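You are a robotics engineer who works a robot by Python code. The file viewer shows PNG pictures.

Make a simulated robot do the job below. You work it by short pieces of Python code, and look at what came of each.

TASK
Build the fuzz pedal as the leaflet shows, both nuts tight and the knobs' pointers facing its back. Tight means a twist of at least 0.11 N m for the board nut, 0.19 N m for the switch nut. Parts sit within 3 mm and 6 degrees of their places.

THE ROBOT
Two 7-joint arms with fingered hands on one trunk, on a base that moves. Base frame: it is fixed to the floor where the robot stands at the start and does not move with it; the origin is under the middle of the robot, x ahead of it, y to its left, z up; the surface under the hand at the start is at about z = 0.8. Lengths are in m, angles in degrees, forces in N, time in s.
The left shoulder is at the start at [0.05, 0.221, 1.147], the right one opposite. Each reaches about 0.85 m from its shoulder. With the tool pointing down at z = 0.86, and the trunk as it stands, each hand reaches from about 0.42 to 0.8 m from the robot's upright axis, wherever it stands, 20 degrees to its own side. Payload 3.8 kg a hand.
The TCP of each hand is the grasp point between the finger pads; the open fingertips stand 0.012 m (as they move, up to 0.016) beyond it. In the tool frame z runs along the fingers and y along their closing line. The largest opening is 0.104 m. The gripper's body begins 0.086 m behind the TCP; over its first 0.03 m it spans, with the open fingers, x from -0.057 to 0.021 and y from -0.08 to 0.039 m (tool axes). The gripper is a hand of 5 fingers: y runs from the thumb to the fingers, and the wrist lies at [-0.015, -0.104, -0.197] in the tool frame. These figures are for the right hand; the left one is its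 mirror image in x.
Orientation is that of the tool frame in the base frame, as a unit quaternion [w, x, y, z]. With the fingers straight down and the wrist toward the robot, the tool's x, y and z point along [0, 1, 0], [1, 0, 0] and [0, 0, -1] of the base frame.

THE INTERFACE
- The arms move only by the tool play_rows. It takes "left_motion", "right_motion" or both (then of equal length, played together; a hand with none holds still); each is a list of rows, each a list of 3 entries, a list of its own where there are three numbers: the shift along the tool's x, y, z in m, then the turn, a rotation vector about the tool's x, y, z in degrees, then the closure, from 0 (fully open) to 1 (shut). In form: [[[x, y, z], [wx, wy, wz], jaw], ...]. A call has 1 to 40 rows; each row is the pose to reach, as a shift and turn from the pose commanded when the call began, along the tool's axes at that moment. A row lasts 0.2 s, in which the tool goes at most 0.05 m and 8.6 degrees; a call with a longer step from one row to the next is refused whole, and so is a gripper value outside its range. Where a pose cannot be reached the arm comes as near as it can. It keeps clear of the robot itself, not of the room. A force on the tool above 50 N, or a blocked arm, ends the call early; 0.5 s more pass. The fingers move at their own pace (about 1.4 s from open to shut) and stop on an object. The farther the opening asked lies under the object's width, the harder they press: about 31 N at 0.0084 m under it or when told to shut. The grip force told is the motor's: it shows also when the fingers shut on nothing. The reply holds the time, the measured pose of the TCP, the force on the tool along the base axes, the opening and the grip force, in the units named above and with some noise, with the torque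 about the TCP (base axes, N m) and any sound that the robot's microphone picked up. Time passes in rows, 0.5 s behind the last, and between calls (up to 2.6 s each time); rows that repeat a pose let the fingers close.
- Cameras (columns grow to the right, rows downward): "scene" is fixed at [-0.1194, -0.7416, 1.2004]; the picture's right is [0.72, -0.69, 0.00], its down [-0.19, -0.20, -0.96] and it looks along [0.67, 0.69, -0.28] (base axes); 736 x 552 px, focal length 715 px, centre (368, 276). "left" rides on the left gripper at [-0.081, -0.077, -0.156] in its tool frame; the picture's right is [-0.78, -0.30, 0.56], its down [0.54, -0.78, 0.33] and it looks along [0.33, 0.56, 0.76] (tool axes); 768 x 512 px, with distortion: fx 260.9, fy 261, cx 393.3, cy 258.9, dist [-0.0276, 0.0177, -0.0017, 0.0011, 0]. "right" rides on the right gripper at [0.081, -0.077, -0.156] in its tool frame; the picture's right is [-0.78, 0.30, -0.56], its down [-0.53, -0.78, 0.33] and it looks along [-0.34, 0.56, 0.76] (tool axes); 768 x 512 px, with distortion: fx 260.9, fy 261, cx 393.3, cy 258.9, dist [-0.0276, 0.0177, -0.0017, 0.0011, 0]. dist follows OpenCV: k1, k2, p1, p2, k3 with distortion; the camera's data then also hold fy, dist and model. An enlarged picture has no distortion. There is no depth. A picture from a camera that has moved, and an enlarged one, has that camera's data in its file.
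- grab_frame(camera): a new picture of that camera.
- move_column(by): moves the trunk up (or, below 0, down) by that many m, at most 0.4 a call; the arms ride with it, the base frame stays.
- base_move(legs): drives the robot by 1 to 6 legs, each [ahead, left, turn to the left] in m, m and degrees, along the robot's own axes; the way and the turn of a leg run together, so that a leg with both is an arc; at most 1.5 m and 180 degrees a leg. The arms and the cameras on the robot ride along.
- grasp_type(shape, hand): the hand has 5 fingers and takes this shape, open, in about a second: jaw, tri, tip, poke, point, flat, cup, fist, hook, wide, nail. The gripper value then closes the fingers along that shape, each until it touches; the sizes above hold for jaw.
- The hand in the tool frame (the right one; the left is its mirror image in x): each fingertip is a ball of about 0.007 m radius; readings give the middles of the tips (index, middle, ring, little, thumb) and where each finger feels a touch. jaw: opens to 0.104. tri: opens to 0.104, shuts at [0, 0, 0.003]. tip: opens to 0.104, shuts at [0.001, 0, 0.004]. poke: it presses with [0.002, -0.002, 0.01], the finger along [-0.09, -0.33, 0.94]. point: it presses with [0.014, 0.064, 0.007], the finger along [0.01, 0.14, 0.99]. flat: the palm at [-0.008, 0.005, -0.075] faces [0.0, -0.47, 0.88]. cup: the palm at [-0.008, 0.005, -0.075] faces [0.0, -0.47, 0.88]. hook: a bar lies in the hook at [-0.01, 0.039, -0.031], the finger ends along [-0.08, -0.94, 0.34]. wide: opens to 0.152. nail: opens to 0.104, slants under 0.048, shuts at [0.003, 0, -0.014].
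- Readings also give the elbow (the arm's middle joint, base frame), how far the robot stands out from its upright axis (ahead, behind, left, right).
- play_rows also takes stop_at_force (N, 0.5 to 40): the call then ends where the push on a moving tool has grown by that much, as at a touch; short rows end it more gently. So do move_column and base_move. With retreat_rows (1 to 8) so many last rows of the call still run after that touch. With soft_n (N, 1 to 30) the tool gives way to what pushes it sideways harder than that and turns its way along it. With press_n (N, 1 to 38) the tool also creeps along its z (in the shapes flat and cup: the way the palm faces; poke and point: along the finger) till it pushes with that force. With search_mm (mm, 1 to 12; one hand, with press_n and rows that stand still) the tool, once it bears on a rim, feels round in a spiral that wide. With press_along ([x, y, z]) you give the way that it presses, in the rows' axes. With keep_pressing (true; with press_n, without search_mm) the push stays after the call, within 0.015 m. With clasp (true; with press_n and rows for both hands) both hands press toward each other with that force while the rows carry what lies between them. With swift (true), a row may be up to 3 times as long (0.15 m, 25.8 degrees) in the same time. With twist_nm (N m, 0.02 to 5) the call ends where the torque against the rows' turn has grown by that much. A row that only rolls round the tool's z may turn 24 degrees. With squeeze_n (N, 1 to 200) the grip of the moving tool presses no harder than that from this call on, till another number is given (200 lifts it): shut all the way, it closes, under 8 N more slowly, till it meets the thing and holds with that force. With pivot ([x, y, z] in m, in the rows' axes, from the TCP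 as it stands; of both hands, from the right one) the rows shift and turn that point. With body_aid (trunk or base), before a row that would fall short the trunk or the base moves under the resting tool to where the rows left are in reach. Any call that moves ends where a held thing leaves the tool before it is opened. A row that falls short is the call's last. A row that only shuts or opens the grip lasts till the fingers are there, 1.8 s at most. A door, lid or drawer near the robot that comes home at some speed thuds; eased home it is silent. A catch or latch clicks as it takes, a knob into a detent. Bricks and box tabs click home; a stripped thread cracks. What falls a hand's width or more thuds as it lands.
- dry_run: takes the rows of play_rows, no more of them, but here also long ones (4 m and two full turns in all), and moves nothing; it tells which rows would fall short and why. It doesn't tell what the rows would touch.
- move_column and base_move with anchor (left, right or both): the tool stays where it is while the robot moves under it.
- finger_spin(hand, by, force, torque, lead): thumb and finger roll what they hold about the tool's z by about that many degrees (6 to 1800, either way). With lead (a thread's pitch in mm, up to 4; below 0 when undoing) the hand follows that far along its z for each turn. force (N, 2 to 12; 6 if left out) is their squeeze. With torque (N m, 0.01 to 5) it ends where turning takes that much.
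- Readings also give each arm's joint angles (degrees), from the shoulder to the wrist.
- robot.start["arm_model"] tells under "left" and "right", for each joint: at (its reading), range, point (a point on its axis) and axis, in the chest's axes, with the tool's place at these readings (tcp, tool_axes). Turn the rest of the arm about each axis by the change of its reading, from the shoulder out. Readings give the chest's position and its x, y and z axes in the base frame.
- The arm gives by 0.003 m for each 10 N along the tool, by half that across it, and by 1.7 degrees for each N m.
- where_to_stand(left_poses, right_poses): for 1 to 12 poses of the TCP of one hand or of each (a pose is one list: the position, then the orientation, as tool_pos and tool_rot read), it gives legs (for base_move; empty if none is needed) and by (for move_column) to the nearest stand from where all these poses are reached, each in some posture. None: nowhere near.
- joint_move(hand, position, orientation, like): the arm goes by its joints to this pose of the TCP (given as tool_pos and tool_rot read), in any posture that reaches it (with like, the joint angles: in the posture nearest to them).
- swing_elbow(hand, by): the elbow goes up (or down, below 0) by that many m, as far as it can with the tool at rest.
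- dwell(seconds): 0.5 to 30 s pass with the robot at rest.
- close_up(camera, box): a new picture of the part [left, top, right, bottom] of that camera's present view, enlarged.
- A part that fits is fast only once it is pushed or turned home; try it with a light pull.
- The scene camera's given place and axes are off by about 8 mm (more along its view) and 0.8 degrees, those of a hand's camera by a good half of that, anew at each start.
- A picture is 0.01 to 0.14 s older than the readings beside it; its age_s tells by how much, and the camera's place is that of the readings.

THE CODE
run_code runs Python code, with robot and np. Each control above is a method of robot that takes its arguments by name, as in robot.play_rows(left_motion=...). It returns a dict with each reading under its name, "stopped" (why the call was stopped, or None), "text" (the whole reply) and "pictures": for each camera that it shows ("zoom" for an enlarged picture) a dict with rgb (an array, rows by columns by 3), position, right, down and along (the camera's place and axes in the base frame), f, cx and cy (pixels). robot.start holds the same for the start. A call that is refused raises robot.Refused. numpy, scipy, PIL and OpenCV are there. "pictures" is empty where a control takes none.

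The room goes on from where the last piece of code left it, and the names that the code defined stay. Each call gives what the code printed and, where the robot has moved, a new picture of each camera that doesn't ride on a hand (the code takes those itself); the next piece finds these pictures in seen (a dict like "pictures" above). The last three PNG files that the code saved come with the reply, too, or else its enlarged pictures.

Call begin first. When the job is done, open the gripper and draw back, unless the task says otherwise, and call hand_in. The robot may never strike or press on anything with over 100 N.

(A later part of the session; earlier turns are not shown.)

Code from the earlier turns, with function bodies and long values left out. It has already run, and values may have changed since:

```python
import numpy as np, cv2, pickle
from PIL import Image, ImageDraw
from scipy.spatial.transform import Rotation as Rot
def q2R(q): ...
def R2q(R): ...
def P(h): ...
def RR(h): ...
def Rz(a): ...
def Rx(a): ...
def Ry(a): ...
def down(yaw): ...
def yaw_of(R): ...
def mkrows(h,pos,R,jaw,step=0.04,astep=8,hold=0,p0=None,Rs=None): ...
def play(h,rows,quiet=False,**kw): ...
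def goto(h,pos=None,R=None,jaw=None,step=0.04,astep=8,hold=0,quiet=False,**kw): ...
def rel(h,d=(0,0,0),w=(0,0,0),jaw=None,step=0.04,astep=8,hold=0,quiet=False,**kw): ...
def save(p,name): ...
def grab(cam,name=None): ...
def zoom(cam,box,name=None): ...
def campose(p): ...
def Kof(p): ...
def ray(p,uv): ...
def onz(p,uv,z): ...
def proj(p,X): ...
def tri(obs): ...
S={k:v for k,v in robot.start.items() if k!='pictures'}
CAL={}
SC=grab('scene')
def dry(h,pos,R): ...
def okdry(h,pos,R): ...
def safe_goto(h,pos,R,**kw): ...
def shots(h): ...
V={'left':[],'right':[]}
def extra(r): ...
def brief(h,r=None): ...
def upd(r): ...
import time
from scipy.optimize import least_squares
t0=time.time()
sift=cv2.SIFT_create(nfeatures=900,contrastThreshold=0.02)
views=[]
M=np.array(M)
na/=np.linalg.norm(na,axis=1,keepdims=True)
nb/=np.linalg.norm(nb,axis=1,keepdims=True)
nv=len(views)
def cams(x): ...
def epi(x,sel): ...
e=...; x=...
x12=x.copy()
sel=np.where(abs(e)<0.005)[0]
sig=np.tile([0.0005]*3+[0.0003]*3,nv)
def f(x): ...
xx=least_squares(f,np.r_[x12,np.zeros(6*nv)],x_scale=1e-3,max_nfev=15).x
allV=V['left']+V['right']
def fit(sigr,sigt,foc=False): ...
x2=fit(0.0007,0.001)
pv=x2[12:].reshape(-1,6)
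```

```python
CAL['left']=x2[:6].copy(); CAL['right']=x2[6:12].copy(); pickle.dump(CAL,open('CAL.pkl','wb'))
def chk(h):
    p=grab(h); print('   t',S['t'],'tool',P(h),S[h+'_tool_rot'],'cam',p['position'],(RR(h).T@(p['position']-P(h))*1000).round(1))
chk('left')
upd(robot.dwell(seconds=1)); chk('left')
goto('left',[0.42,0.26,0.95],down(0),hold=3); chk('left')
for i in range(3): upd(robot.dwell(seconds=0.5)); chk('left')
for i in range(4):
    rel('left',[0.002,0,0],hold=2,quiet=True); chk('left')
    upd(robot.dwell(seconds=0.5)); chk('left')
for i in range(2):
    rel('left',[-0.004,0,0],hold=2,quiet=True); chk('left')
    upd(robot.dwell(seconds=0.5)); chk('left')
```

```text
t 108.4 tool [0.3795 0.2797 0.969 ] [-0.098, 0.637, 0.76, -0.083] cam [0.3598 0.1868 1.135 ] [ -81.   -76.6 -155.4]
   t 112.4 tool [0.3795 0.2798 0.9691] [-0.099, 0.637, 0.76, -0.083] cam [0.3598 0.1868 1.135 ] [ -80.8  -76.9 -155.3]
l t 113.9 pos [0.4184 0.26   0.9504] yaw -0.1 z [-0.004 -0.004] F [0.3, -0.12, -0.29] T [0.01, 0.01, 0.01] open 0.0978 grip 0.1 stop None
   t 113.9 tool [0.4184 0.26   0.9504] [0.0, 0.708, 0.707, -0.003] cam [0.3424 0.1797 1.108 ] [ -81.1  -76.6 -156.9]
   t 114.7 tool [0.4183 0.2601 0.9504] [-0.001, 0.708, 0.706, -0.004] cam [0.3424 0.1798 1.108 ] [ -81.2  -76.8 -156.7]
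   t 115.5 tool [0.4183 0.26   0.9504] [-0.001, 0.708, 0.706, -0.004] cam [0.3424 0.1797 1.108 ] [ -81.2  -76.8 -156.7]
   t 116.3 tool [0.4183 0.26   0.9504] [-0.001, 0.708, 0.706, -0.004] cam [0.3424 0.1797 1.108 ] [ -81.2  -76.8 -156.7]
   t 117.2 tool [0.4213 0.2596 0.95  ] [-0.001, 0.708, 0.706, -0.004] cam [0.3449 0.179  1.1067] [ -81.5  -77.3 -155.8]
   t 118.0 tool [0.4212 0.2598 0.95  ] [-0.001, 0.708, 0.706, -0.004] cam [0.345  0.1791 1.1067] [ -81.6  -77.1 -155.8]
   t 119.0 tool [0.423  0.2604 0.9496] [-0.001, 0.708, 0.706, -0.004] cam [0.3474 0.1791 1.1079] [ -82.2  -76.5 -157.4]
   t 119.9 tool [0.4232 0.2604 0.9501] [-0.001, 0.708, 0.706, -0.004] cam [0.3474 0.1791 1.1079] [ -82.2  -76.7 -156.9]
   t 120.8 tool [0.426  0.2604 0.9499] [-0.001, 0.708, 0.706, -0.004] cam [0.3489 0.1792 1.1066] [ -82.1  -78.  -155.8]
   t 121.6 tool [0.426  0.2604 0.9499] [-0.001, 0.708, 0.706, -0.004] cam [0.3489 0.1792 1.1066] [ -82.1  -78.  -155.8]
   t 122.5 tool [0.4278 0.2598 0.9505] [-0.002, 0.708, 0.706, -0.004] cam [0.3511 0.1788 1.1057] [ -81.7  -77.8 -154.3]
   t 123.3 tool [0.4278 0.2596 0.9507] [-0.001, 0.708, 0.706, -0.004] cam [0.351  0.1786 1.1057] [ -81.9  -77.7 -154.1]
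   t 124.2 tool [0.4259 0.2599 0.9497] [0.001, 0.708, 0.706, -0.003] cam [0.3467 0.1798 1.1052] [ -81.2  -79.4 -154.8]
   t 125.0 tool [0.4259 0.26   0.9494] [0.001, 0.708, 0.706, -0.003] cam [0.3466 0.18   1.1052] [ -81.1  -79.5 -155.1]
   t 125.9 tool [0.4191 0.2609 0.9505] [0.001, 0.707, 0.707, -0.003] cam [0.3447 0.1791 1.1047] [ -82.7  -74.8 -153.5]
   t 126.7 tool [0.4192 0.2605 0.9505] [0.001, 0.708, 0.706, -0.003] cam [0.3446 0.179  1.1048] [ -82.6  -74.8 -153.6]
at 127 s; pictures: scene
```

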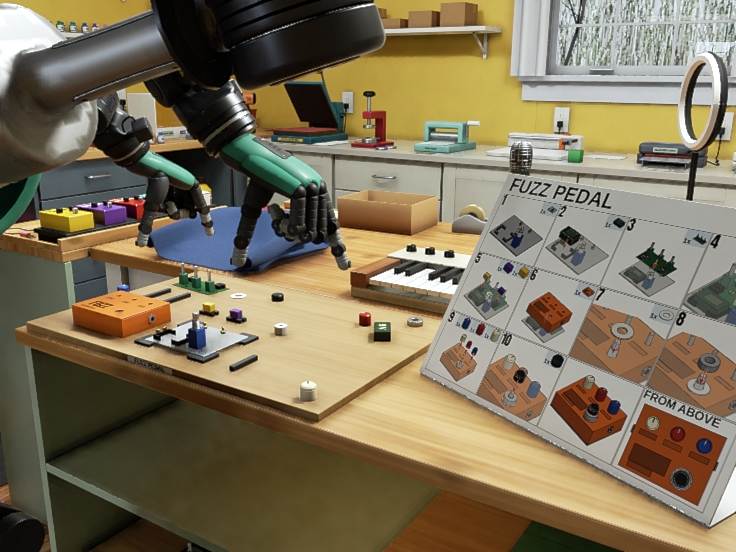

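```python
Cs,Rs=cams(x2)
e=epi(x2,np.arange(len(M))); good=M[abs(e)<0.0015]
par={}
def find(a):
    while par.setdefault(a,a)!=a:
        par[a]=par[par[a]]; a=par[a]
    return a
for i,a,j,b in good: par[find((i,a))]=find((j,b))
from collections import defaultdict
T=defaultdict(list)
for k in list(par): T[find(k)].append(k)
def tri_n(obs):
    A=np.zeros((3,3));b=np.zeros(3)
    for i,a in obs:
        d=Rs[i]@np.r_[views[i]['n'][a],1]; d/=np.linalg.norm(d); Mx=np.eye(3)-np.outer(d,d); A+=Mx; b+=Mx@Cs[i]
    X=np.linalg.solve(A,b); er=[]
    for i,a in obs:
        Y=Rs[i].T@(X-Cs[i]); 
        if Y[2]<0.05: er.append(9); continue
        d=np.r_[views[i]['n'][a],1]; er.append(np.linalg.norm(d/np.linalg.norm(d)-Y/np.linalg.norm(Y)))
    return X,np.array(er)
tracks=[]
for obs in T.values():
    obs=list(obs)
    while len(set(i for i,a in obs))>=3:
        X,er=tri_n(obs)
        if er.max()<0.002: tracks.append((X,obs)); break
        obs.pop(int(er.argmax()))
XX=np.array([t[0] for t in tracks]); dist=np.linalg.norm(XX-[0.45,0.15,0.82],axis=1)
print(len(tracks),[(d,int((dist<d).sum())) for d in (0.1,0.2,0.3,0.5,1,3)])
near=XX[dist<0.3]; print(np.histogram(near[:,2],bins=np.arange(0.79,0.89,0.002)))
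```

```text
2570 [(0.1, 167), (0.2, 374), (0.3, 609), (0.5, 970), (1, 1399), (3, 2419)]
(array([  0,   0,   0,   0,   0,   2,   0,   0,   1,   8,  29,  36,  59,  74,  58,  37,  13,  16,  11,  32,  25,  15,   8,   2,   4,   2,  37, 133,   2,   2,
         0,   1,   1,   0,   0,   0,   0,   0,   0,   0,   1,   0,   0,   0,   0,   0,   0,   0,   0]), array([0.79 , 0.792, 0.794, 0.796, 0.798, 0.8  , 0.802, 0.804, 0.806, 0.808, 0.81 , 0.812, 0.814, 0.816, 0.818, 0.82 , 0.822, 0.824, 0.826, 0.828, 0.83 ,
       0.832, 0.834, 0.836, 0.838, 0.84 , 0.842, 0.844, 0.846, 0.848, 0.85 , 0.852, 0.854, 0.856, 0.858, 0.86 , 0.862, 0.864, 0.866, 0.868, 0.87 , 0.872,
       0.874, 0.876, 0.878, 0.88 , 0.882, 0.884, 0.886, 0.888]))
at 127 s; pictures: none, as the robot has not moved
```

```python
import scipy.sparse as sp
from scipy.sparse.linalg import spsolve
tr=[t for t in tracks if np.linalg.norm(t[0]-[0.45,0.15,0.82])<4]
oi=np.array([i for t in tr for i,a in t[1]]); op=np.array([k for k,t in enumerate(tr) for _ in t[1]]); on=np.array([views[i]['n'][a] for t in tr for i,a in t[1]])
Xp=np.array([t[0] for t in tr]); xb=x2.copy()
sig=np.tile([0.0007]*3+[0.0006]*3,nv)
hand=np.array([0 if v['h']=='left' else 1 for v in views])
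def resid(xb,Xp):
    Cs,Rs=cams(xb); Y=np.einsum('nji,nj->ni',Rs[oi],Xp[op]-Cs[oi]); return Y[:,:2]/Y[:,2:]-on,Y,Rs
def skew(v):
    Z=np.zeros((len(v),3,3)); Z[:,0,1]=-v[:,2];Z[:,0,2]=v[:,1];Z[:,1,0]=v[:,2];Z[:,1,2]=-v[:,0];Z[:,2,0]=-v[:,1];Z[:,2,1]=v[:,0]; return Z
nc=len(xb)
for it in range(8):
    r,Y,Rs_=resid(xb,Xp); n=len(r)
    Jp=np.zeros((n,2,3)); Jp[:,0,0]=1/Y[:,2];Jp[:,1,1]=1/Y[:,2];Jp[:,0,2]=-Y[:,0]/Y[:,2]**2;Jp[:,1,2]=-Y[:,1]/Y[:,2]**2
    Jc=np.concatenate([Jp@skew(Y),-Jp],2); JX=Jp@np.transpose(Rs_[oi],(0,2,1))
    s=0.0007; w=1/np.sqrt(1+(r**2).sum(1)/s**2)/(2*s)
    rows=np.arange(2*n).reshape(n,2,1)
    def blk(J,col0,k): return (J*w[:,None,None]).ravel(),np.broadcast_to(rows,(n,2,k)).ravel(),np.broadcast_to(col0[:,None,None]+np.arange(k),(n,2,k)).ravel()
    B=[blk(Jc,hand[oi]*6,6),blk(Jc,12+oi*6,6),blk(JX,nc+op*3,3)]
    J=sp.csr_matrix((np.concatenate([b[0] for b in B]),(np.concatenate([b[1] for b in B]),np.concatenate([b[2] for b in B]))),shape=(2*n,nc+3*len(Xp)))
    pr=np.r_[np.zeros(12),1/sig**2,np.full(3*len(Xp),1e-2)]
    H=(J.T@J+sp.diags(pr)).tocsc(); g=J.T@(r*w[:,None]).ravel(); g[12:nc]+=xb[12:]/sig**2
    A=H[:nc,:nc].toarray(); Bm=H[:nc,nc:]; Dm=H[nc:,nc:].tobsr((3,3)); Di=sp.bsr_matrix((np.linalg.inv(Dm.data),Dm.indices,Dm.indptr),shape=Dm.shape)
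    Sx=A-(Bm@Di@Bm.T).toarray(); dc=np.linalg.solve(Sx,-(g[:nc]-Bm@(Di@g[nc:]))); dp=Di@(-g[nc:]-Bm.T@dc)
    xb+=dc; Xp+=dp.reshape(-1,3)
print(np.median(np.linalg.norm(r,axis=1)),np.degrees(xb[:3]),xb[3:6]*1000,np.degrees(xb[6:9]),xb[9:12]*1000)
print('sd',np.sqrt(np.diag(np.linalg.inv(Sx)))[:12]*1000, xb[12:].reshape(-1,6).std(0)*1000)
CAL['left']=xb[:6].copy(); CAL['right']=xb[6:12].copy()
Cs,Rs=cams(xb)
for i,sh in enumerate(allV):
    for p in sh: p['pose']=(Cs[i],Rs[i])
MAPX=np.array([Xp[k] for k,t in enumerate(tr) for _ in t[1]]); MAPD=np.array([views[i]['d'][a] for t in tr for i,a in t[1]]); MAPI=op.copy()
add=r'''
_campose0=campose if 'pose' not in campose.__code__.co_consts else _campose0
def campose(p):
    if 'pose' in p: return p['pose']
    return _campose0(p)
def ortho(p,ctr,half=0.03,res=0.0001,yaw=0,z=None):
    """top-down patch; picture up = direction yaw, picture left = yaw+90"""
    hx,hy=(half,half) if np.isscalar(half) else half
    n=int(round(2*hx/res)); m=int(round(2*hy/res))
    a,b=np.meshgrid(hx-(np.arange(n)+0.5)*res,hy-(np.arange(m)+0.5)*res,indexing='ij')
    Rw=Rz(yaw); X=np.array(ctr,float)+a[...,None]*Rw[:,0]+b[...,None]*Rw[:,1]
    c,Rc=campose(p); Y=(X-c)@Rc; x=Y[...,0]/Y[...,2]; y=Y[...,1]/Y[...,2]
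    K,D=Kof(p); r2=x*x+y*y; k=1+D[0]*r2+D[1]*r2*r2
    xd=x*k+2*D[2]*x*y+D[3]*(r2+2*x*x); yd=y*k+D[2]*(r2+2*y*y)+2*D[3]*x*y
    u=K[0,0]*xd+K[0,2]-0.5; v=K[1,1]*yd+K[1,2]-0.5; u[Y[...,2]<0]=-99
    return cv2.remap(np.asarray(p['rgb']).astype(np.uint8),u.astype(np.float32),v.astype(np.float32),cv2.INTER_CUBIC)
def grid(im,half,res,stepmm=5,col=(0,255,255)):
    hx,hy=(half,half) if np.isscalar(half) else half
    im=im.copy(); ov=im.copy(); H,W=im.shape[:2]
    for k in range(-200,201):
        d=k*stepmm/1000
        if abs(d)<hx:
            r=int(round((hx-d)/res-0.5)); cv2.line(ov,(0,r),(W,r),(255,0,255) if k==0 else col,1)
            if k%2==0: cv2.putText(im,str(k*stepmm),(1,r-2),0,0.4,(0,0,255),1); cv2.putText(ov,str(k*stepmm),(1,r-2),0,0.4,(0,0,255),1)
        if abs(d)<hy:
            c=int(round((hy-d)/res-0.5)); cv2.line(ov,(c,0),(c,H),(255,0,255) if k==0 else col,1)
            if k%2==0: cv2.putText(im,str(k*stepmm),(c+2,11),0,0.4,(0,0,255),1); cv2.putText(ov,str(k*stepmm),(c+2,11),0,0.4,(0,0,255),1)
    return cv2.addWeighted(im,0.65,ov,0.35,0)
def show(ims,name='m.png',ncol=None):
    ncol=ncol or len(ims); H=max(i.shape[0] for i in ims); W=max(i.shape[1] for i in ims)
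    nr=-(-len(ims)//ncol); out=np.zeros((nr*H,ncol*W,3),np.uint8)
    for k,i in enumerate(ims): out[k//ncol*H:k//ncol*H+i.shape[0],k%ncol*W:k%ncol*W+i.shape[1]]=i
    Image.fromarray(out).save(name)
def best(sh,X):
    for p in sh[1:]:
        uv=proj(p,X)
        if 0<uv[0]<768 and 0<uv[1]<512: return p
    return sh[0]
def orthos(sh,ctr,half,res,yaw=0):
    im=ortho(sh[0],ctr,half,res,yaw)
    for p in sh[1:]:
        q=dict(p); q['rgb']=np.full_like(p['rgb'],255); m=ortho(q,ctr,half,res,yaw)[...,0]==255
        im[m]=ortho(p,ctr,half,res,yaw)[m]
    return im
'''
exec(add); open('lib.py','a').write(add)
pickle.dump((CAL,MAPX,MAPD,MAPI),open('CAL.pkl','wb'))
near=Xp[np.linalg.norm(Xp-[0.45,0.15,0.82],axis=1)<0.3]; print(np.histogram(near[:,2],bins=np.arange(0.805,0.85,0.001))[0])
ims=[orthos(allV[i],[0.49,0.18,0.8155],(0.21,0.31),0.0005,13.7) for i in range(nv)]
show([grid(np.median(np.array(ims),axis=0).astype(np.uint8),(0.21,0.31),0.0005,25)])
```

```text
0.00038320944482071956 [-0.434   0.2586  0.3297] [ 0.0284 -2.8293 -1.3956] [0.1527 0.287  0.5701] [2.7721 2.4193 0.5675]
sd [0.5396 0.4156 0.6591 0.5053 0.3398 0.6366 0.5429 0.3901 0.6585 0.5046 0.3368 0.6342] [0.568  0.6373 0.6553 0.5381 0.4913 0.801 ]
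[ 0  0  1  2  8 12 16 19 24 32 20 31 55 30 18 15 19 10  5  7  7  6  5 13 21 12 10  6 11  5  1  0  2  2  4  0  0  1 77 86  6  1  1  1]
at 127 s; pictures: m.png
```

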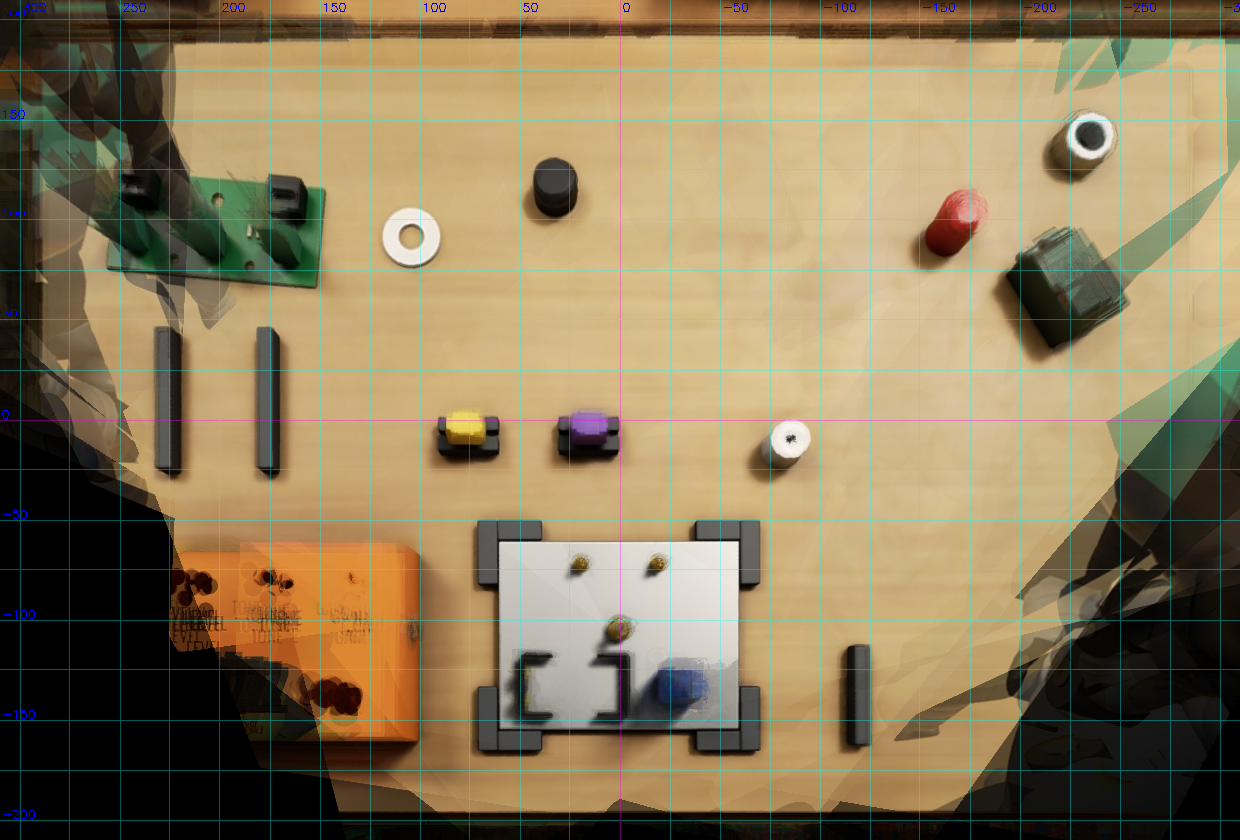

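```python
add=r'''
YW=13.7; OW=np.array([0.3855,0.155,0.0]); RW=Rz(YW)
def W(u,v,z): return OW+RW@np.array([u/1000,v/1000,0])+[0,0,z/1000]
def toW(X): return (np.array(X)-OW)@RW*1000
sift=cv2.SIFT_create(nfeatures=1200,contrastThreshold=0.02)
def feats(ps):
    N=[];D=[]
    for p in ps:
        g=cv2.cvtColor(np.asarray(p['rgb']).astype(np.uint8),cv2.COLOR_RGB2GRAY)
        kp,de=sift.detectAndCompute(g,None)
        if de is None: continue
        uv=np.array([k.pt for k in kp])+0.25
        N.append((uv-[p['cx'],p['cy']])/p['f']); D.append(de)
    de=np.vstack(D); return np.vstack(N),np.sqrt(de/de.sum(1,keepdims=True)).astype(np.float32)
from scipy.optimize import least_squares
def pnp(ps,gate=0.015,sr=0.0008,st=0.0008,thr=0.85,verbose=True,s=0.0006):
    c,Rc=_campose0(ps[0]); n,d=feats(ps)
    Y=(MAPX-c)@Rc; ok=np.where(Y[:,2]>0.05)[0]; m=Y[ok,:2]/Y[ok,2:]
    sim=d@MAPD[ok].T
    sim[(abs(n[:,None,0]-m[None,:,0])>gate*(1+abs(n[:,None,0])))|(abs(n[:,None,1]-m[None,:,1])>gate*(1+abs(n[:,None,1])))]=0
    k=sim.argmax(1); g=sim.max(1)>thr; n=n[g]; X=MAPX[ok[k[g]]]
    nn=np.c_[n,np.ones(len(n))]; nn/=np.linalg.norm(nn,axis=1,keepdims=True)
    def pose(x): return c+Rc@x[3:],Rc@Rot.from_rotvec(x[:3]).as_matrix()
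    def res(x):
        c2,R2=pose(x); Y=(X-c2)@R2; return Y/np.linalg.norm(Y,axis=1,keepdims=True)-nn
    x=np.zeros(6)
    for ss in [gate/3,gate/8,s*1.5,s,s]:
        for it in range(4):
            w=1/(1+(res(x)**2).sum(1)/ss**2)/(2*ss)
            sol=least_squares(lambda x:np.r_[(res(x)*w[:,None]).ravel(),x[:3]/sr,x[3:]/st],x,x_scale=1e-3,max_nfev=3); x=sol.x
    e=np.linalg.norm(res(x),axis=1); inl=e<2*s; near=np.linalg.norm(X-c,axis=1)<0.5
    sd=np.sqrt(np.diag(np.linalg.inv(sol.jac.T@sol.jac)))
    if verbose: print('  pnp',inl.sum(),'near',(inl&near).sum(),'of',len(e),'rot',np.degrees(x[:3]).round(2),'shift',(Rc@x[3:]*1000).round(2),'sd',(sd[3:]*1000).round(2))
    return pose(x),x
CAMT={'left':np.array([-0.081,-0.077,-0.156]),'right':np.array([0.081,-0.077,-0.156])}
LOC={}
def locate(h,verbose=True):
    sh=shots(h); ps,x=pnp(sh[1:],verbose=verbose)
    for p in sh: p['pose']=ps
    c,Rc=ps; k=CAL[h]; Rn=Rc@Rot.from_rotvec(k[:3]).as_matrix().T; cn=c-Rn@k[3:]
    Rt=Rn@RTC[h].T; tp=cn-Rt@CAMT[h]
    LOC[h]=dict(sh=sh,pose=ps,p=tp,R=Rt,t=S['t'])
    if verbose: print('  tool W',toW(tp).round(2),'yawW %.2f'%(yaw_of(Rt)-YW),'tilt',np.degrees(RW.T@Rt[:,2])[:2].round(2),' reading W',toW(P(h)).round(1))
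    return tp,Rt
def look(h,X,size=0.04,name=None):
    """zoom on the point X; size = half width in m"""
    base=LOC[h]['sh'][0] if h!='scene' else SC
    uv=proj(base,X); c,Rc=campose(base); z=((np.array(X)-c)@Rc)[2]
    Wd,Hd=(768,512) if h!='scene' else (736,552)
    hw=max(base['f']*size/z,Wd/12); hh=hw*Hd/Wd
    u=np.clip(uv[0],hw,Wd-hw); v=np.clip(uv[1],hh,Hd-hh)
    p=zoom(h,[u-hw,v-hh,u+hw,v+hh],name)
    if h!='scene': p['pose']=LOC[h]['pose']
    return p
'''
exec(add); open('lib.py','a').write(add)
RTC={};
for h in ['left','right']:
    A=[sh[0]['tool'][1].T@_campose0({k:v for k,v in sh[0].items() if k not in('cam','pose')})[1] for sh in V[h]]
    RTC[h]=Rot.from_matrix(A).mean().as_matrix()
    print(h,RTC[h].T, np.degrees((Rot.from_matrix(A)*Rot.from_matrix(RTC[h]).inv()).magnitude()).round(2))
    print(np.mean([sh[0]['tool'][1].T@(sh[0]['position']-sh[0]['tool'][0]) for sh in V[h]],axis=0))
for i in range(3):
    locate('left'); rel('left',RW@[0.002,0,0],hold=1,quiet=True)
locate('left')
SC=grab('scene')
ps=[zoom('scene',[a,b,a+245,b+184]) for a in (0,245,490) for b in (0,184,368)]
po,xs=pnp(ps,gate=0.04,sr=0.02,st=0.01,thr=0.88)
```

```text
left [[-0.7762 -0.2957  0.5568]
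 [ 0.5347 -0.7767  0.3328]
 [ 0.3341  0.5561  0.761 ]] [0.1  0.11 0.12 0.15 0.11 0.09 0.2  0.17 0.06 0.13 0.09]
[-0.0814 -0.0767 -0.1551]
right [[-0.7762  0.2962 -0.5566]
 [-0.5349 -0.7767  0.3326]
 [-0.3338  0.5559  0.7613]] [0.12 0.19 0.1  0.1  0.12 0.06 0.1  0.15 0.19 0.07 0.19]
[ 0.0817 -0.0781 -0.1561]
  pnp 401 near 137 of 653 rot [0.02 0.01 0.05] shift [-1.02  0.94  0.99] sd [0.08 0.12 0.1 ]
  tool W [ 58.64  93.86 949.12] yawW -13.90 tilt [-0.28 -0.19]  reading W [ 57.7  94.5 950.5]
  pnp 419 near 141 of 669 rot [-0.07 -0.07 -0.07] shift [ 0.3   0.62 -0.91] sd [0.08 0.12 0.1 ]
  tool W [ 60.3   93.8  949.42] yawW -13.91 tilt [-0.28 -0.2 ]  reading W [ 59.7  94.3 949.7]
  pnp 412 near 138 of 662 rot [-0.04 -0.02  0.11] shift [-0.48  1.   -0.31] sd [0.08 0.13 0.1 ]
  tool W [ 61.93  93.59 949.43] yawW -13.90 tilt [-0.27 -0.21]  reading W [ 60.9  94.1 948.9]
  pnp 426 near 151 of 668 rot [-0.01 -0.04 -0.04] shift [ 0.53 -0.01  0.41] sd [0.08 0.13 0.1 ]
  tool W [ 63.85  93.46 949.35] yawW -13.90 tilt [-0.28 -0.19]  reading W [ 64.1  94.5 950.3]
  pnp 215 near 0 of 709 rot [ 0.37 -0.41 -0.5 ] shift [ 5.46  4.06 -8.39] sd [0.55 0.45 1.23]
at 143 s; pictures: scene, 290_zoom.png, 291_zoom.png, 292_zoom.png
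```

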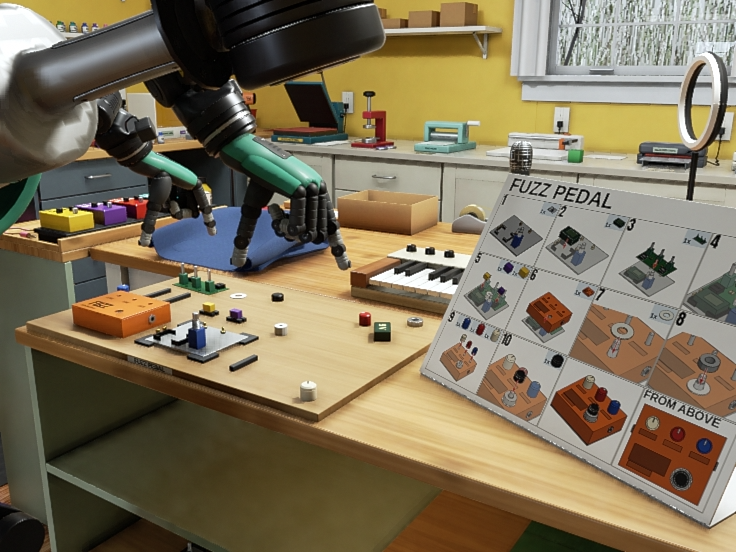

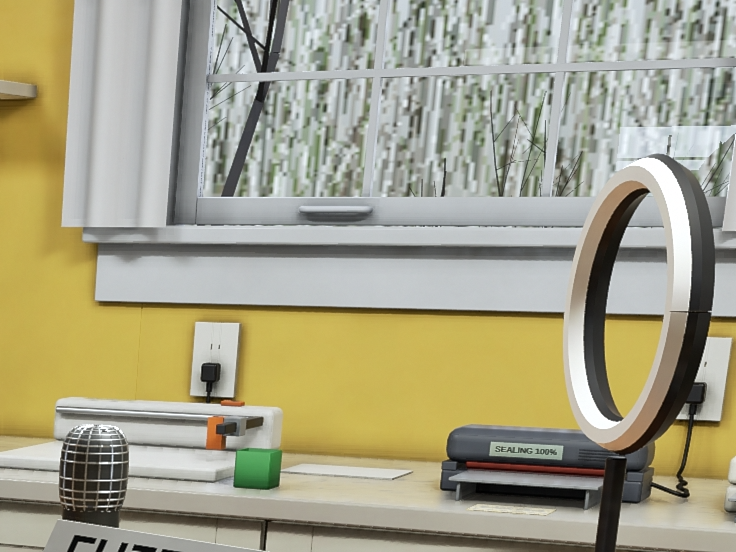

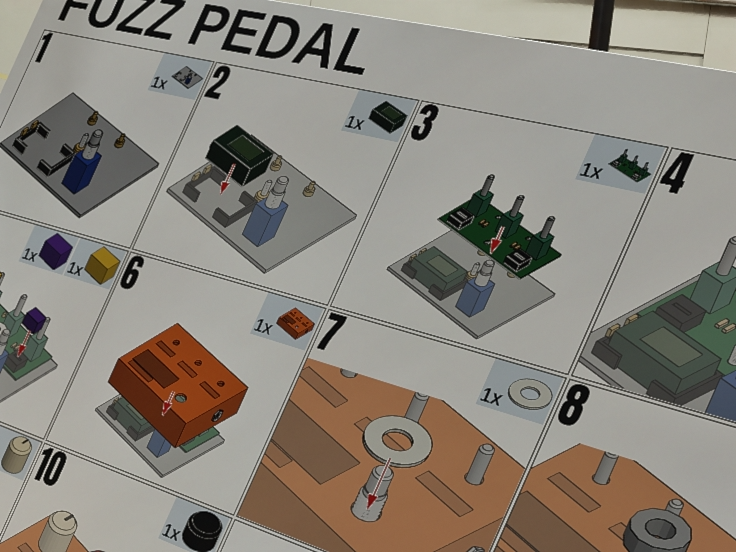

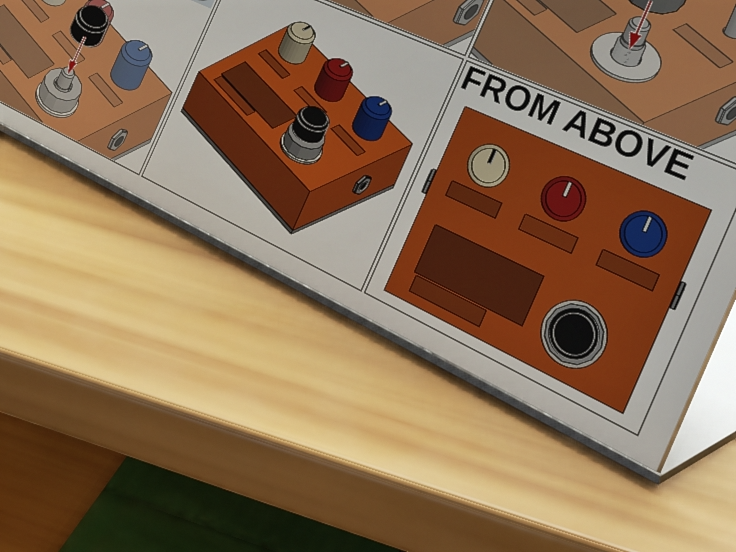

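```python
CAL['scene']=xs.copy()
CAMT={'left':np.array([-0.0815,-0.0774,-0.1556]),'right':np.array([0.0815,-0.0774,-0.1556])}
add=r'''
def planeview(p,ctr,ax,ay,half,res):
    hx,hy=(half,half) if np.isscalar(half) else half
    n=int(round(2*hx/res)); m=int(round(2*hy/res))
    a,b=np.meshgrid(hx-(np.arange(n)+0.5)*res,hy-(np.arange(m)+0.5)*res,indexing='ij')
    X=np.array(ctr,float)+a[...,None]*np.array(ax)+b[...,None]*np.array(ay)
    c,Rc=campose(p); Y=(X-c)@Rc; x=Y[...,0]/Y[...,2]; y=Y[...,1]/Y[...,2]
    K,D=Kof(p); r2=x*x+y*y; k=1+D[0]*r2+D[1]*r2*r2
    xd=x*k+2*D[2]*x*y+D[3]*(r2+2*x*x); yd=y*k+D[2]*(r2+2*y*y)+2*D[3]*x*y
    u=K[0,0]*xd+K[0,2]-0.5; v=K[1,1]*yd+K[1,2]-0.5
    return cv2.remap(np.asarray(p['rgb']).astype(np.uint8),u.astype(np.float32),v.astype(np.float32),cv2.INTER_CUBIC)
def side(p,ctr,half=0.03,res=0.0001,st=5):
    c,Rc=campose(p); d=np.array(ctr)-c; el=np.degrees(np.arctan2(-d[2],np.hypot(d[0],d[1]))); d[2]=0; d/=np.linalg.norm(d); l=np.array([-d[1],d[0],0])
    im=planeview(p,ctr,[0,0,1],l,half,res); im=grid(im,half,res,st) if st else im
    cv2.putText(im,'left=(%.2f,%.2f) el %.0f'%(*(l@RW)[:2],el),(30,im.shape[0]-5),0,0.45,(0,0,255),1); return im
def top(p,ctr,half=0.03,res=0.0001,st=5,yaw=0):
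    im=ortho(p,ctr,half,res,YW+yaw); return grid(im,half,res,st) if st else im
def draw(p,curves,col=(255,0,255)):
    im=np.asarray(p['rgb']).astype(np.uint8).copy()
    for cu in curves:
        uv=proj(p,np.atleast_2d(cu))-0.5
        if len(uv)==1: cv2.circle(im,tuple(np.round(uv[0]*16).astype(int)),32,col,-1,cv2.LINE_AA,4)
        else: cv2.polylines(im,[np.round(uv*16).astype(np.int32)],False,col,1,cv2.LINE_AA,4)
    return im
def circ(u,v,z,r): return np.array([W(u+r*np.cos(a),v+r*np.sin(a),z) for a in np.linspace(0,2*np.pi,40)])
def rect(u,v,z,du,dv,yaw=0): return np.array([W(*(np.array([u,v])+Rz(yaw)[:2,:2]@[a*du/2,b*dv/2]),z) for a,b in [(1,1),(1,-1),(-1,-1),(-1,1),(1,1)]])
'''
exec(add); open('lib.py','a').write(add)
locate('left')
print(toW(LOC['left']['pose'][0]))
A1=look('left',W(0,0,820),0.085,'z1.png')
S1=look('scene',W(0,0,835),0.085,'z2.png')
show([top(A1,W(0,0,817),(0.06,0.07),0.000125)])
```

```text
pnp 395 near 133 of 658 rot [-0.01 -0.04 -0.04] shift [0.42 0.04 0.63] sd [0.08 0.13 0.1 ]
  tool W [ 64.39  93.99 949.46] yawW -13.91 tilt [-0.28 -0.19]  reading W [ 64.1  94.5 950.3]
[ -28.6644   31.7318 1107.7187]
at 149 s; pictures: z1.png, z2.png, m.png
```

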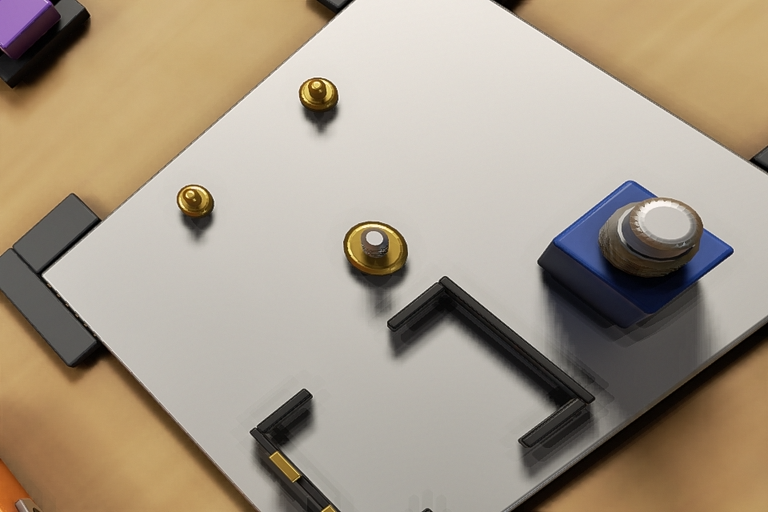

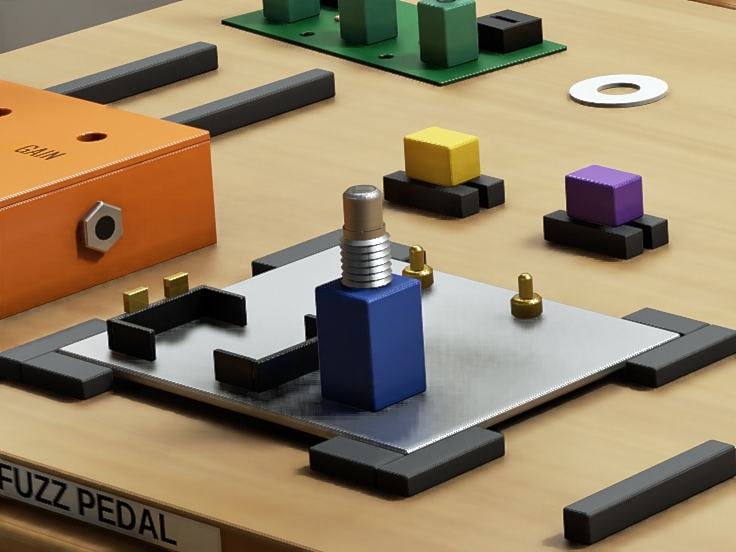

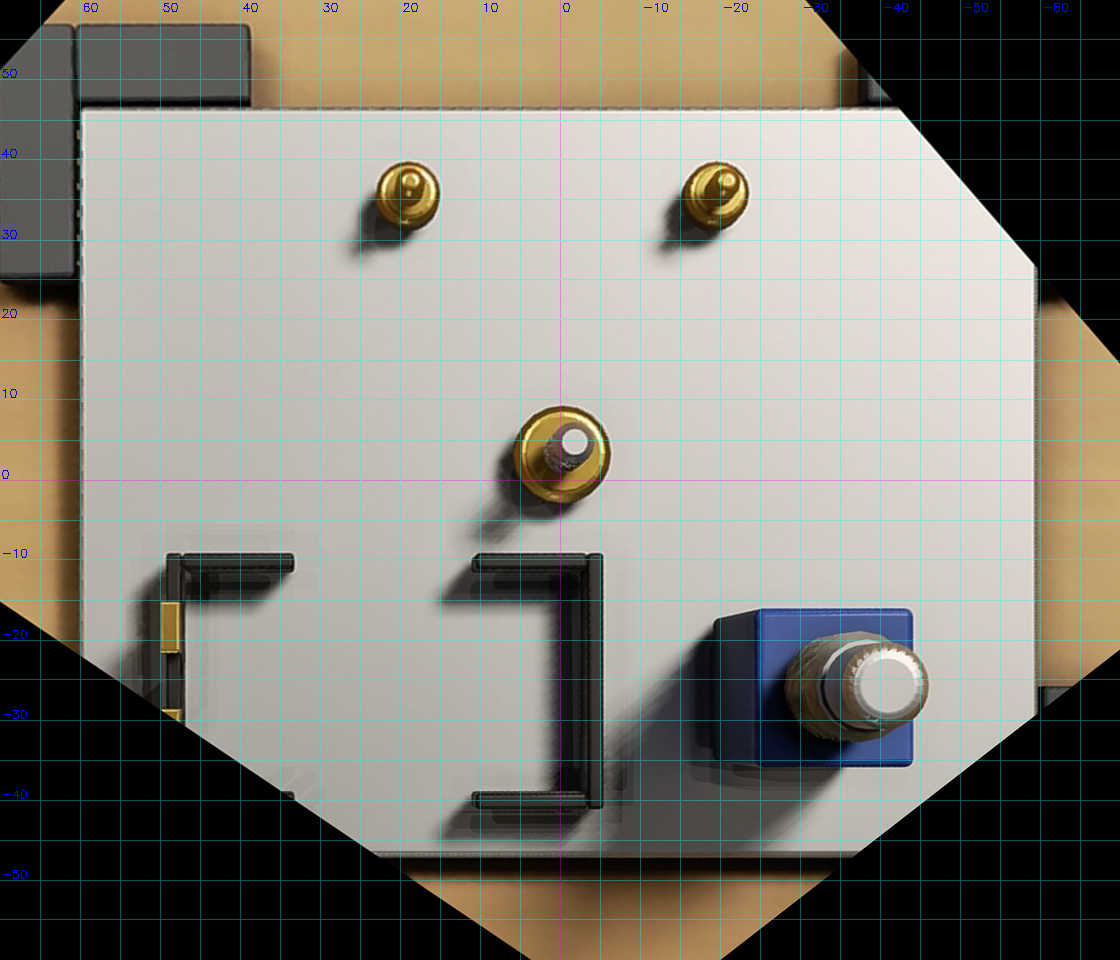

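```python
A1b=look('left',W(-25,22,820),0.05)
A1c=look('left',W(-25,-28,850),0.04)
safe_goto('left',W(20,90,915),down(YW-75),hold=2); locate('left'); print(toW(LOC['left']['pose'][0]))
A2=look('left',W(0,0,825),0.085,'z1.png')
safe_goto('left',W(-10,20,925),down(YW-10),hold=2); locate('left'); print(toW(LOC['left']['pose'][0]))
A3=look('left',W(0,0,825),0.085,'z2.png')
```

```text
l t 153.2 pos [0.3833 0.2469 0.9147] yaw -61.0 z [0.007 0.004] F [-0.29, -0.37, -0.2] T [-0.01, 0.02, 0.01] open 0.0978 grip 0.0 stop None
  pnp 608 near 109 of 1043 rot [-0.04 -0.06 -0.  ] shift [-0.52 -0.23 -1.19] sd [0.07 0.1  0.09]
  tool W [ 20.63  89.56 914.34] yawW -74.73 tilt [0.37 0.01]  reading W [ 19.6  89.8 914.7]
[ -80.9419  140.8442 1071.2907]
l t 159.0 pos [0.3706 0.1736 0.9249] yaw 3.6 z [-0.001 -0.001] F [0.29, 0.56, -0.16] T [-0.04, -0.04, 0.02] open 0.0978 grip 0.0 stop None
  pnp 327 near 59 of 601 rot [0.01 0.01 0.05] shift [-0.05  1.43 -0.48] sd [0.11 0.15 0.16]
  tool W [ -8.6   20.33 925.04] yawW -10.15 tilt [-0.17 -0.02]  reading W [-10.1  21.6 924.9]
[ -97.6583  -48.4222 1082.904 ]
at 162 s; pictures: scene, z1.png, z2.png
```

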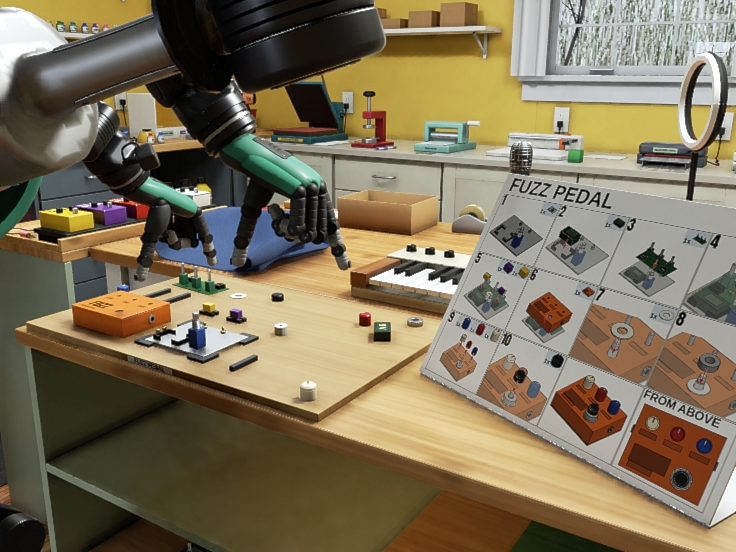

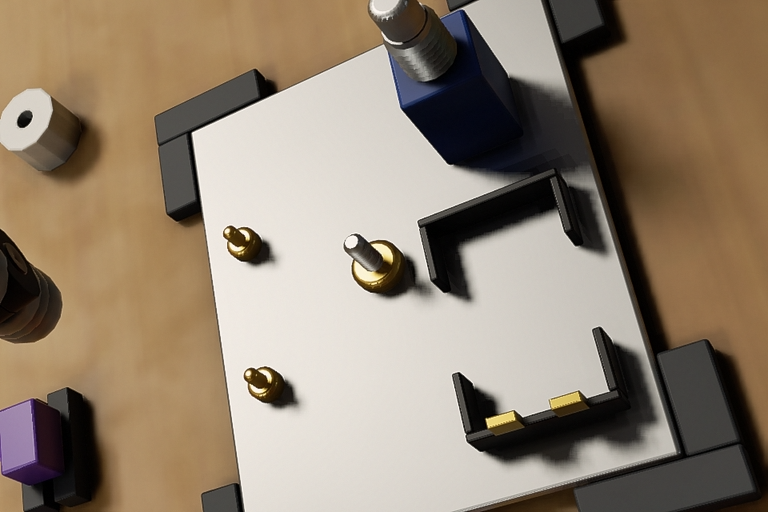

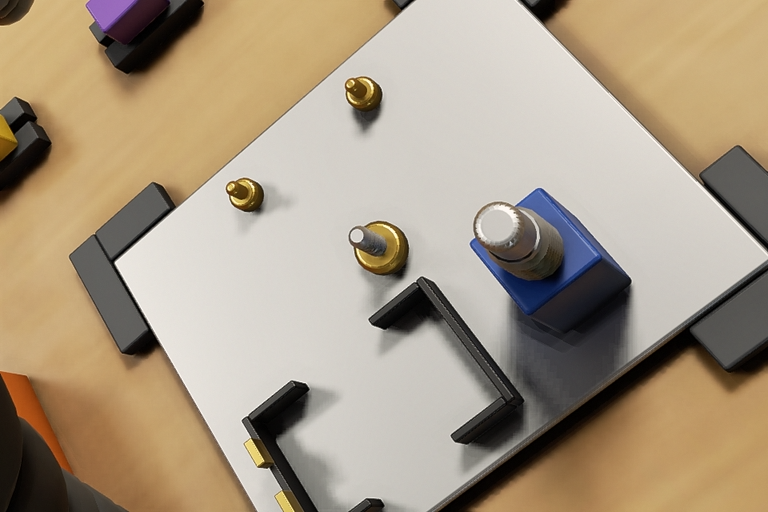

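```python
def T3(name,obs):
    X,e=tri(obs); print(name,toW(X).round(2),e); return X
F={}
F['studtop']=T3('stud top',[(A1,(374.5,237.5)),(A2,(351.5,242)),(A3,(356.5,235.5))])
F['pinL']=T3('pinL top',[(A1,(191.5,195)),(A2,(249,374.5)),(A3,(231.5,187.5))])
F['pinR']=T3('pinR top',[(A1,(317,85)),(A2,(228,231)),(A3,(350.5,85))])
F['sw']=T3('switch top',[(A1,(665,221.5)),(A3,(498,224))])
F['c1']=T3('plate corner back-left',[(A1,(44,274)),(A3,(116,262))])
F['h1']=T3('holder corner back-right top',[(A1,(444,276)),(A2,(418,221)),(A3,(423,277))])
F['h2']=T3('holder corner front-right top',[(A1,(595,401)),(A2,(554,169)),(A3,(524,401))])
F['h3']=T3('holder corner back-left top',[(A1,(249.5,432)),(A2,(468,442)),(A3,(242,421))])
F['b1']=T3('blue back-left top',[(A1,(553,242)),(A2,(402,109)),(A3,(471,240))])
F['b2']=T3('blue front-left top',[(A1,(647,315)),(A2,(477,76)),(A3,(529,314))])
im=draw(S1,[F[k] for k in F]+[rect(0,0,817.5,94,120)])
show([im],'z1.png')
show([side(A2,W(3,0,830),0.02,0.0001,2),side(A2,W(35,19,830),0.02,0.0001,2),side(A3,W(3,0,830),0.02,0.0001,2),side(S1,W(35,-19,830),0.02,0.0001,2),side(S1,W(-26.5,-28,850),0.02,0.0001,2),side(S1,W(-26.5,-28,830),0.02,0.0001,2)],ncol=3)
```

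```text
stud top [  2.79   0.11 835.02] [0.01, 0.19, 0.18]
pinL top [ 34.63  19.04 828.64] [0.13, 0.07, 0.15]
pinR top [ 34.56 -18.81 828.96] [0.12, 0.16, 0.09]
switch top [-25.81 -28.07 869.07] [0.15, 0.15]
plate corner back-left [ 45.95  59.04 817.79] [0.0, 0.0]
holder corner back-right top [ -9.82  -4.27 825.39] [0.26, 0.17, 0.11]
holder corner front-right top [-40.9   -4.75 823.79] [0.74, 0.88, 0.82]
holder corner back-left top [ -9.93  48.45 825.75] [0.15, 0.16, 0.04]
blue back-left top [-17.39 -19.53 845.45] [0.48, 0.21, 0.59]
blue front-left top [-34.58 -19.24 845.67] [0.59, 0.39, 0.41]
at 162 s; pictures: z1.png, m.png
```

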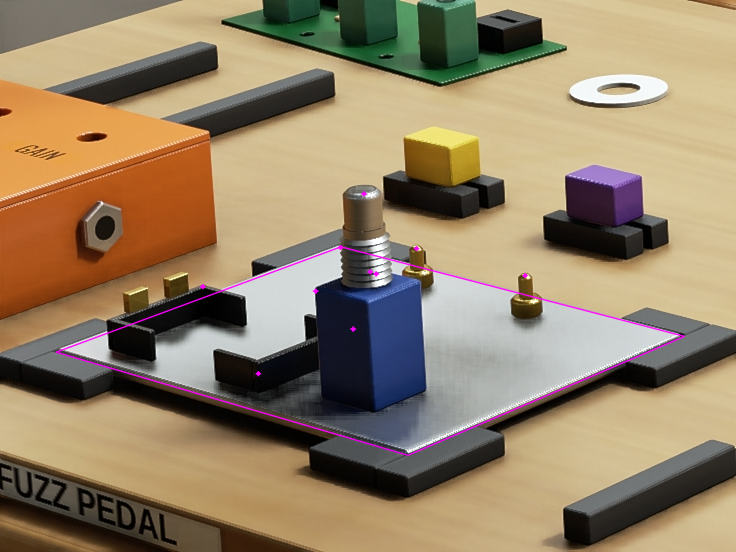

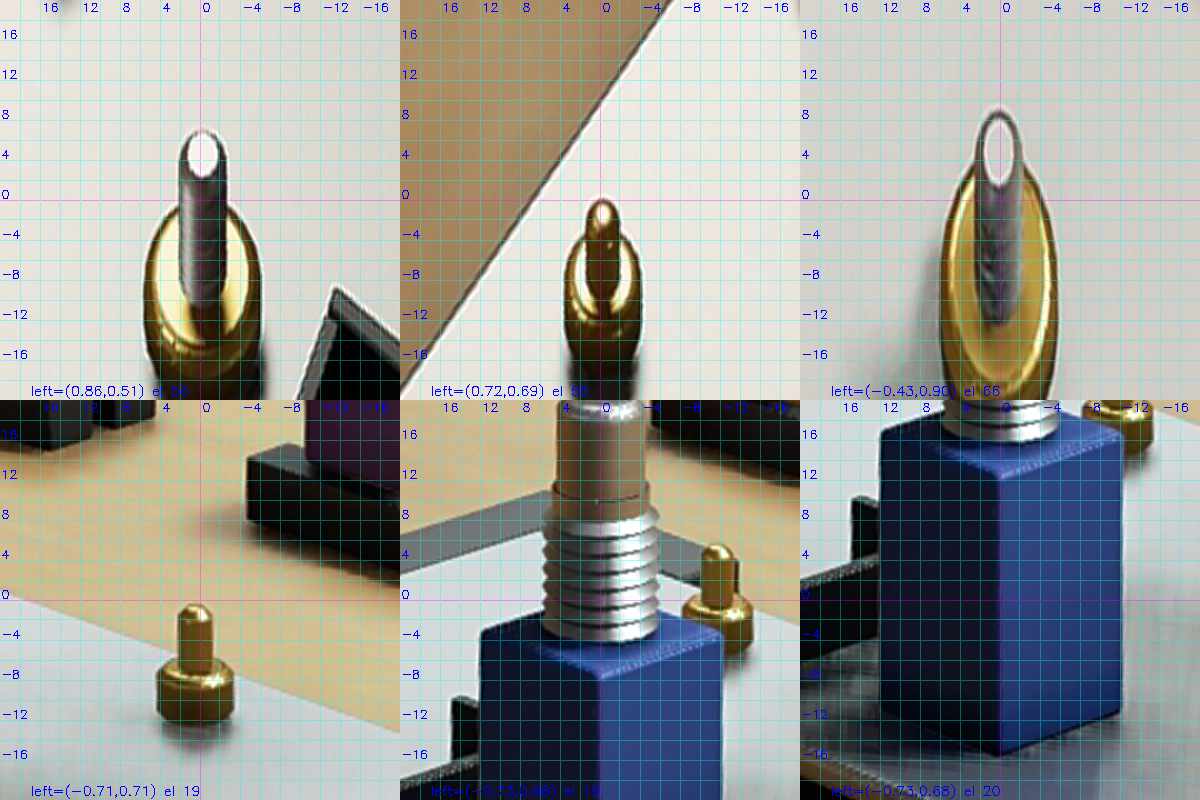

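```python
a=top(A1b,W(-25,22,825.6),(0.02,0.032),0.00008,2)
safe_goto('left',W(150,-130,930),down(YW-45),hold=2); locate('left'); print(toW(LOC['left']['pose'][0]))
B1=look('left',W(168,-222,825),0.05,'z1.png')
SB=look('scene',W(168,-222,825),0.05)
show([a,top(B1,W(168,-222,832),0.04,0.0001,5)])
```

```text
l t 166.1 pos [0.5612 0.0625 0.9292] yaw -31.6 z [-0.002 -0.001] F [0.36, 0.23, -0.11] T [-0.01, -0.01, -0.01] open 0.0978 grip 0.0 stop None
  pnp 176 near 54 of 403 rot [-0.02 -0.02  0.04] shift [-1.4   0.46 -1.12] sd [0.16 0.2  0.18]
  tool W [ 150.57 -130.57  929.23] yawW -45.16 tilt [-0.08 -0.09]  reading W [ 148.8 -131.5  929.2]
[  37.9913 -135.3231 1086.9734]
at 169 s; pictures: scene, z1.png, m.png
```

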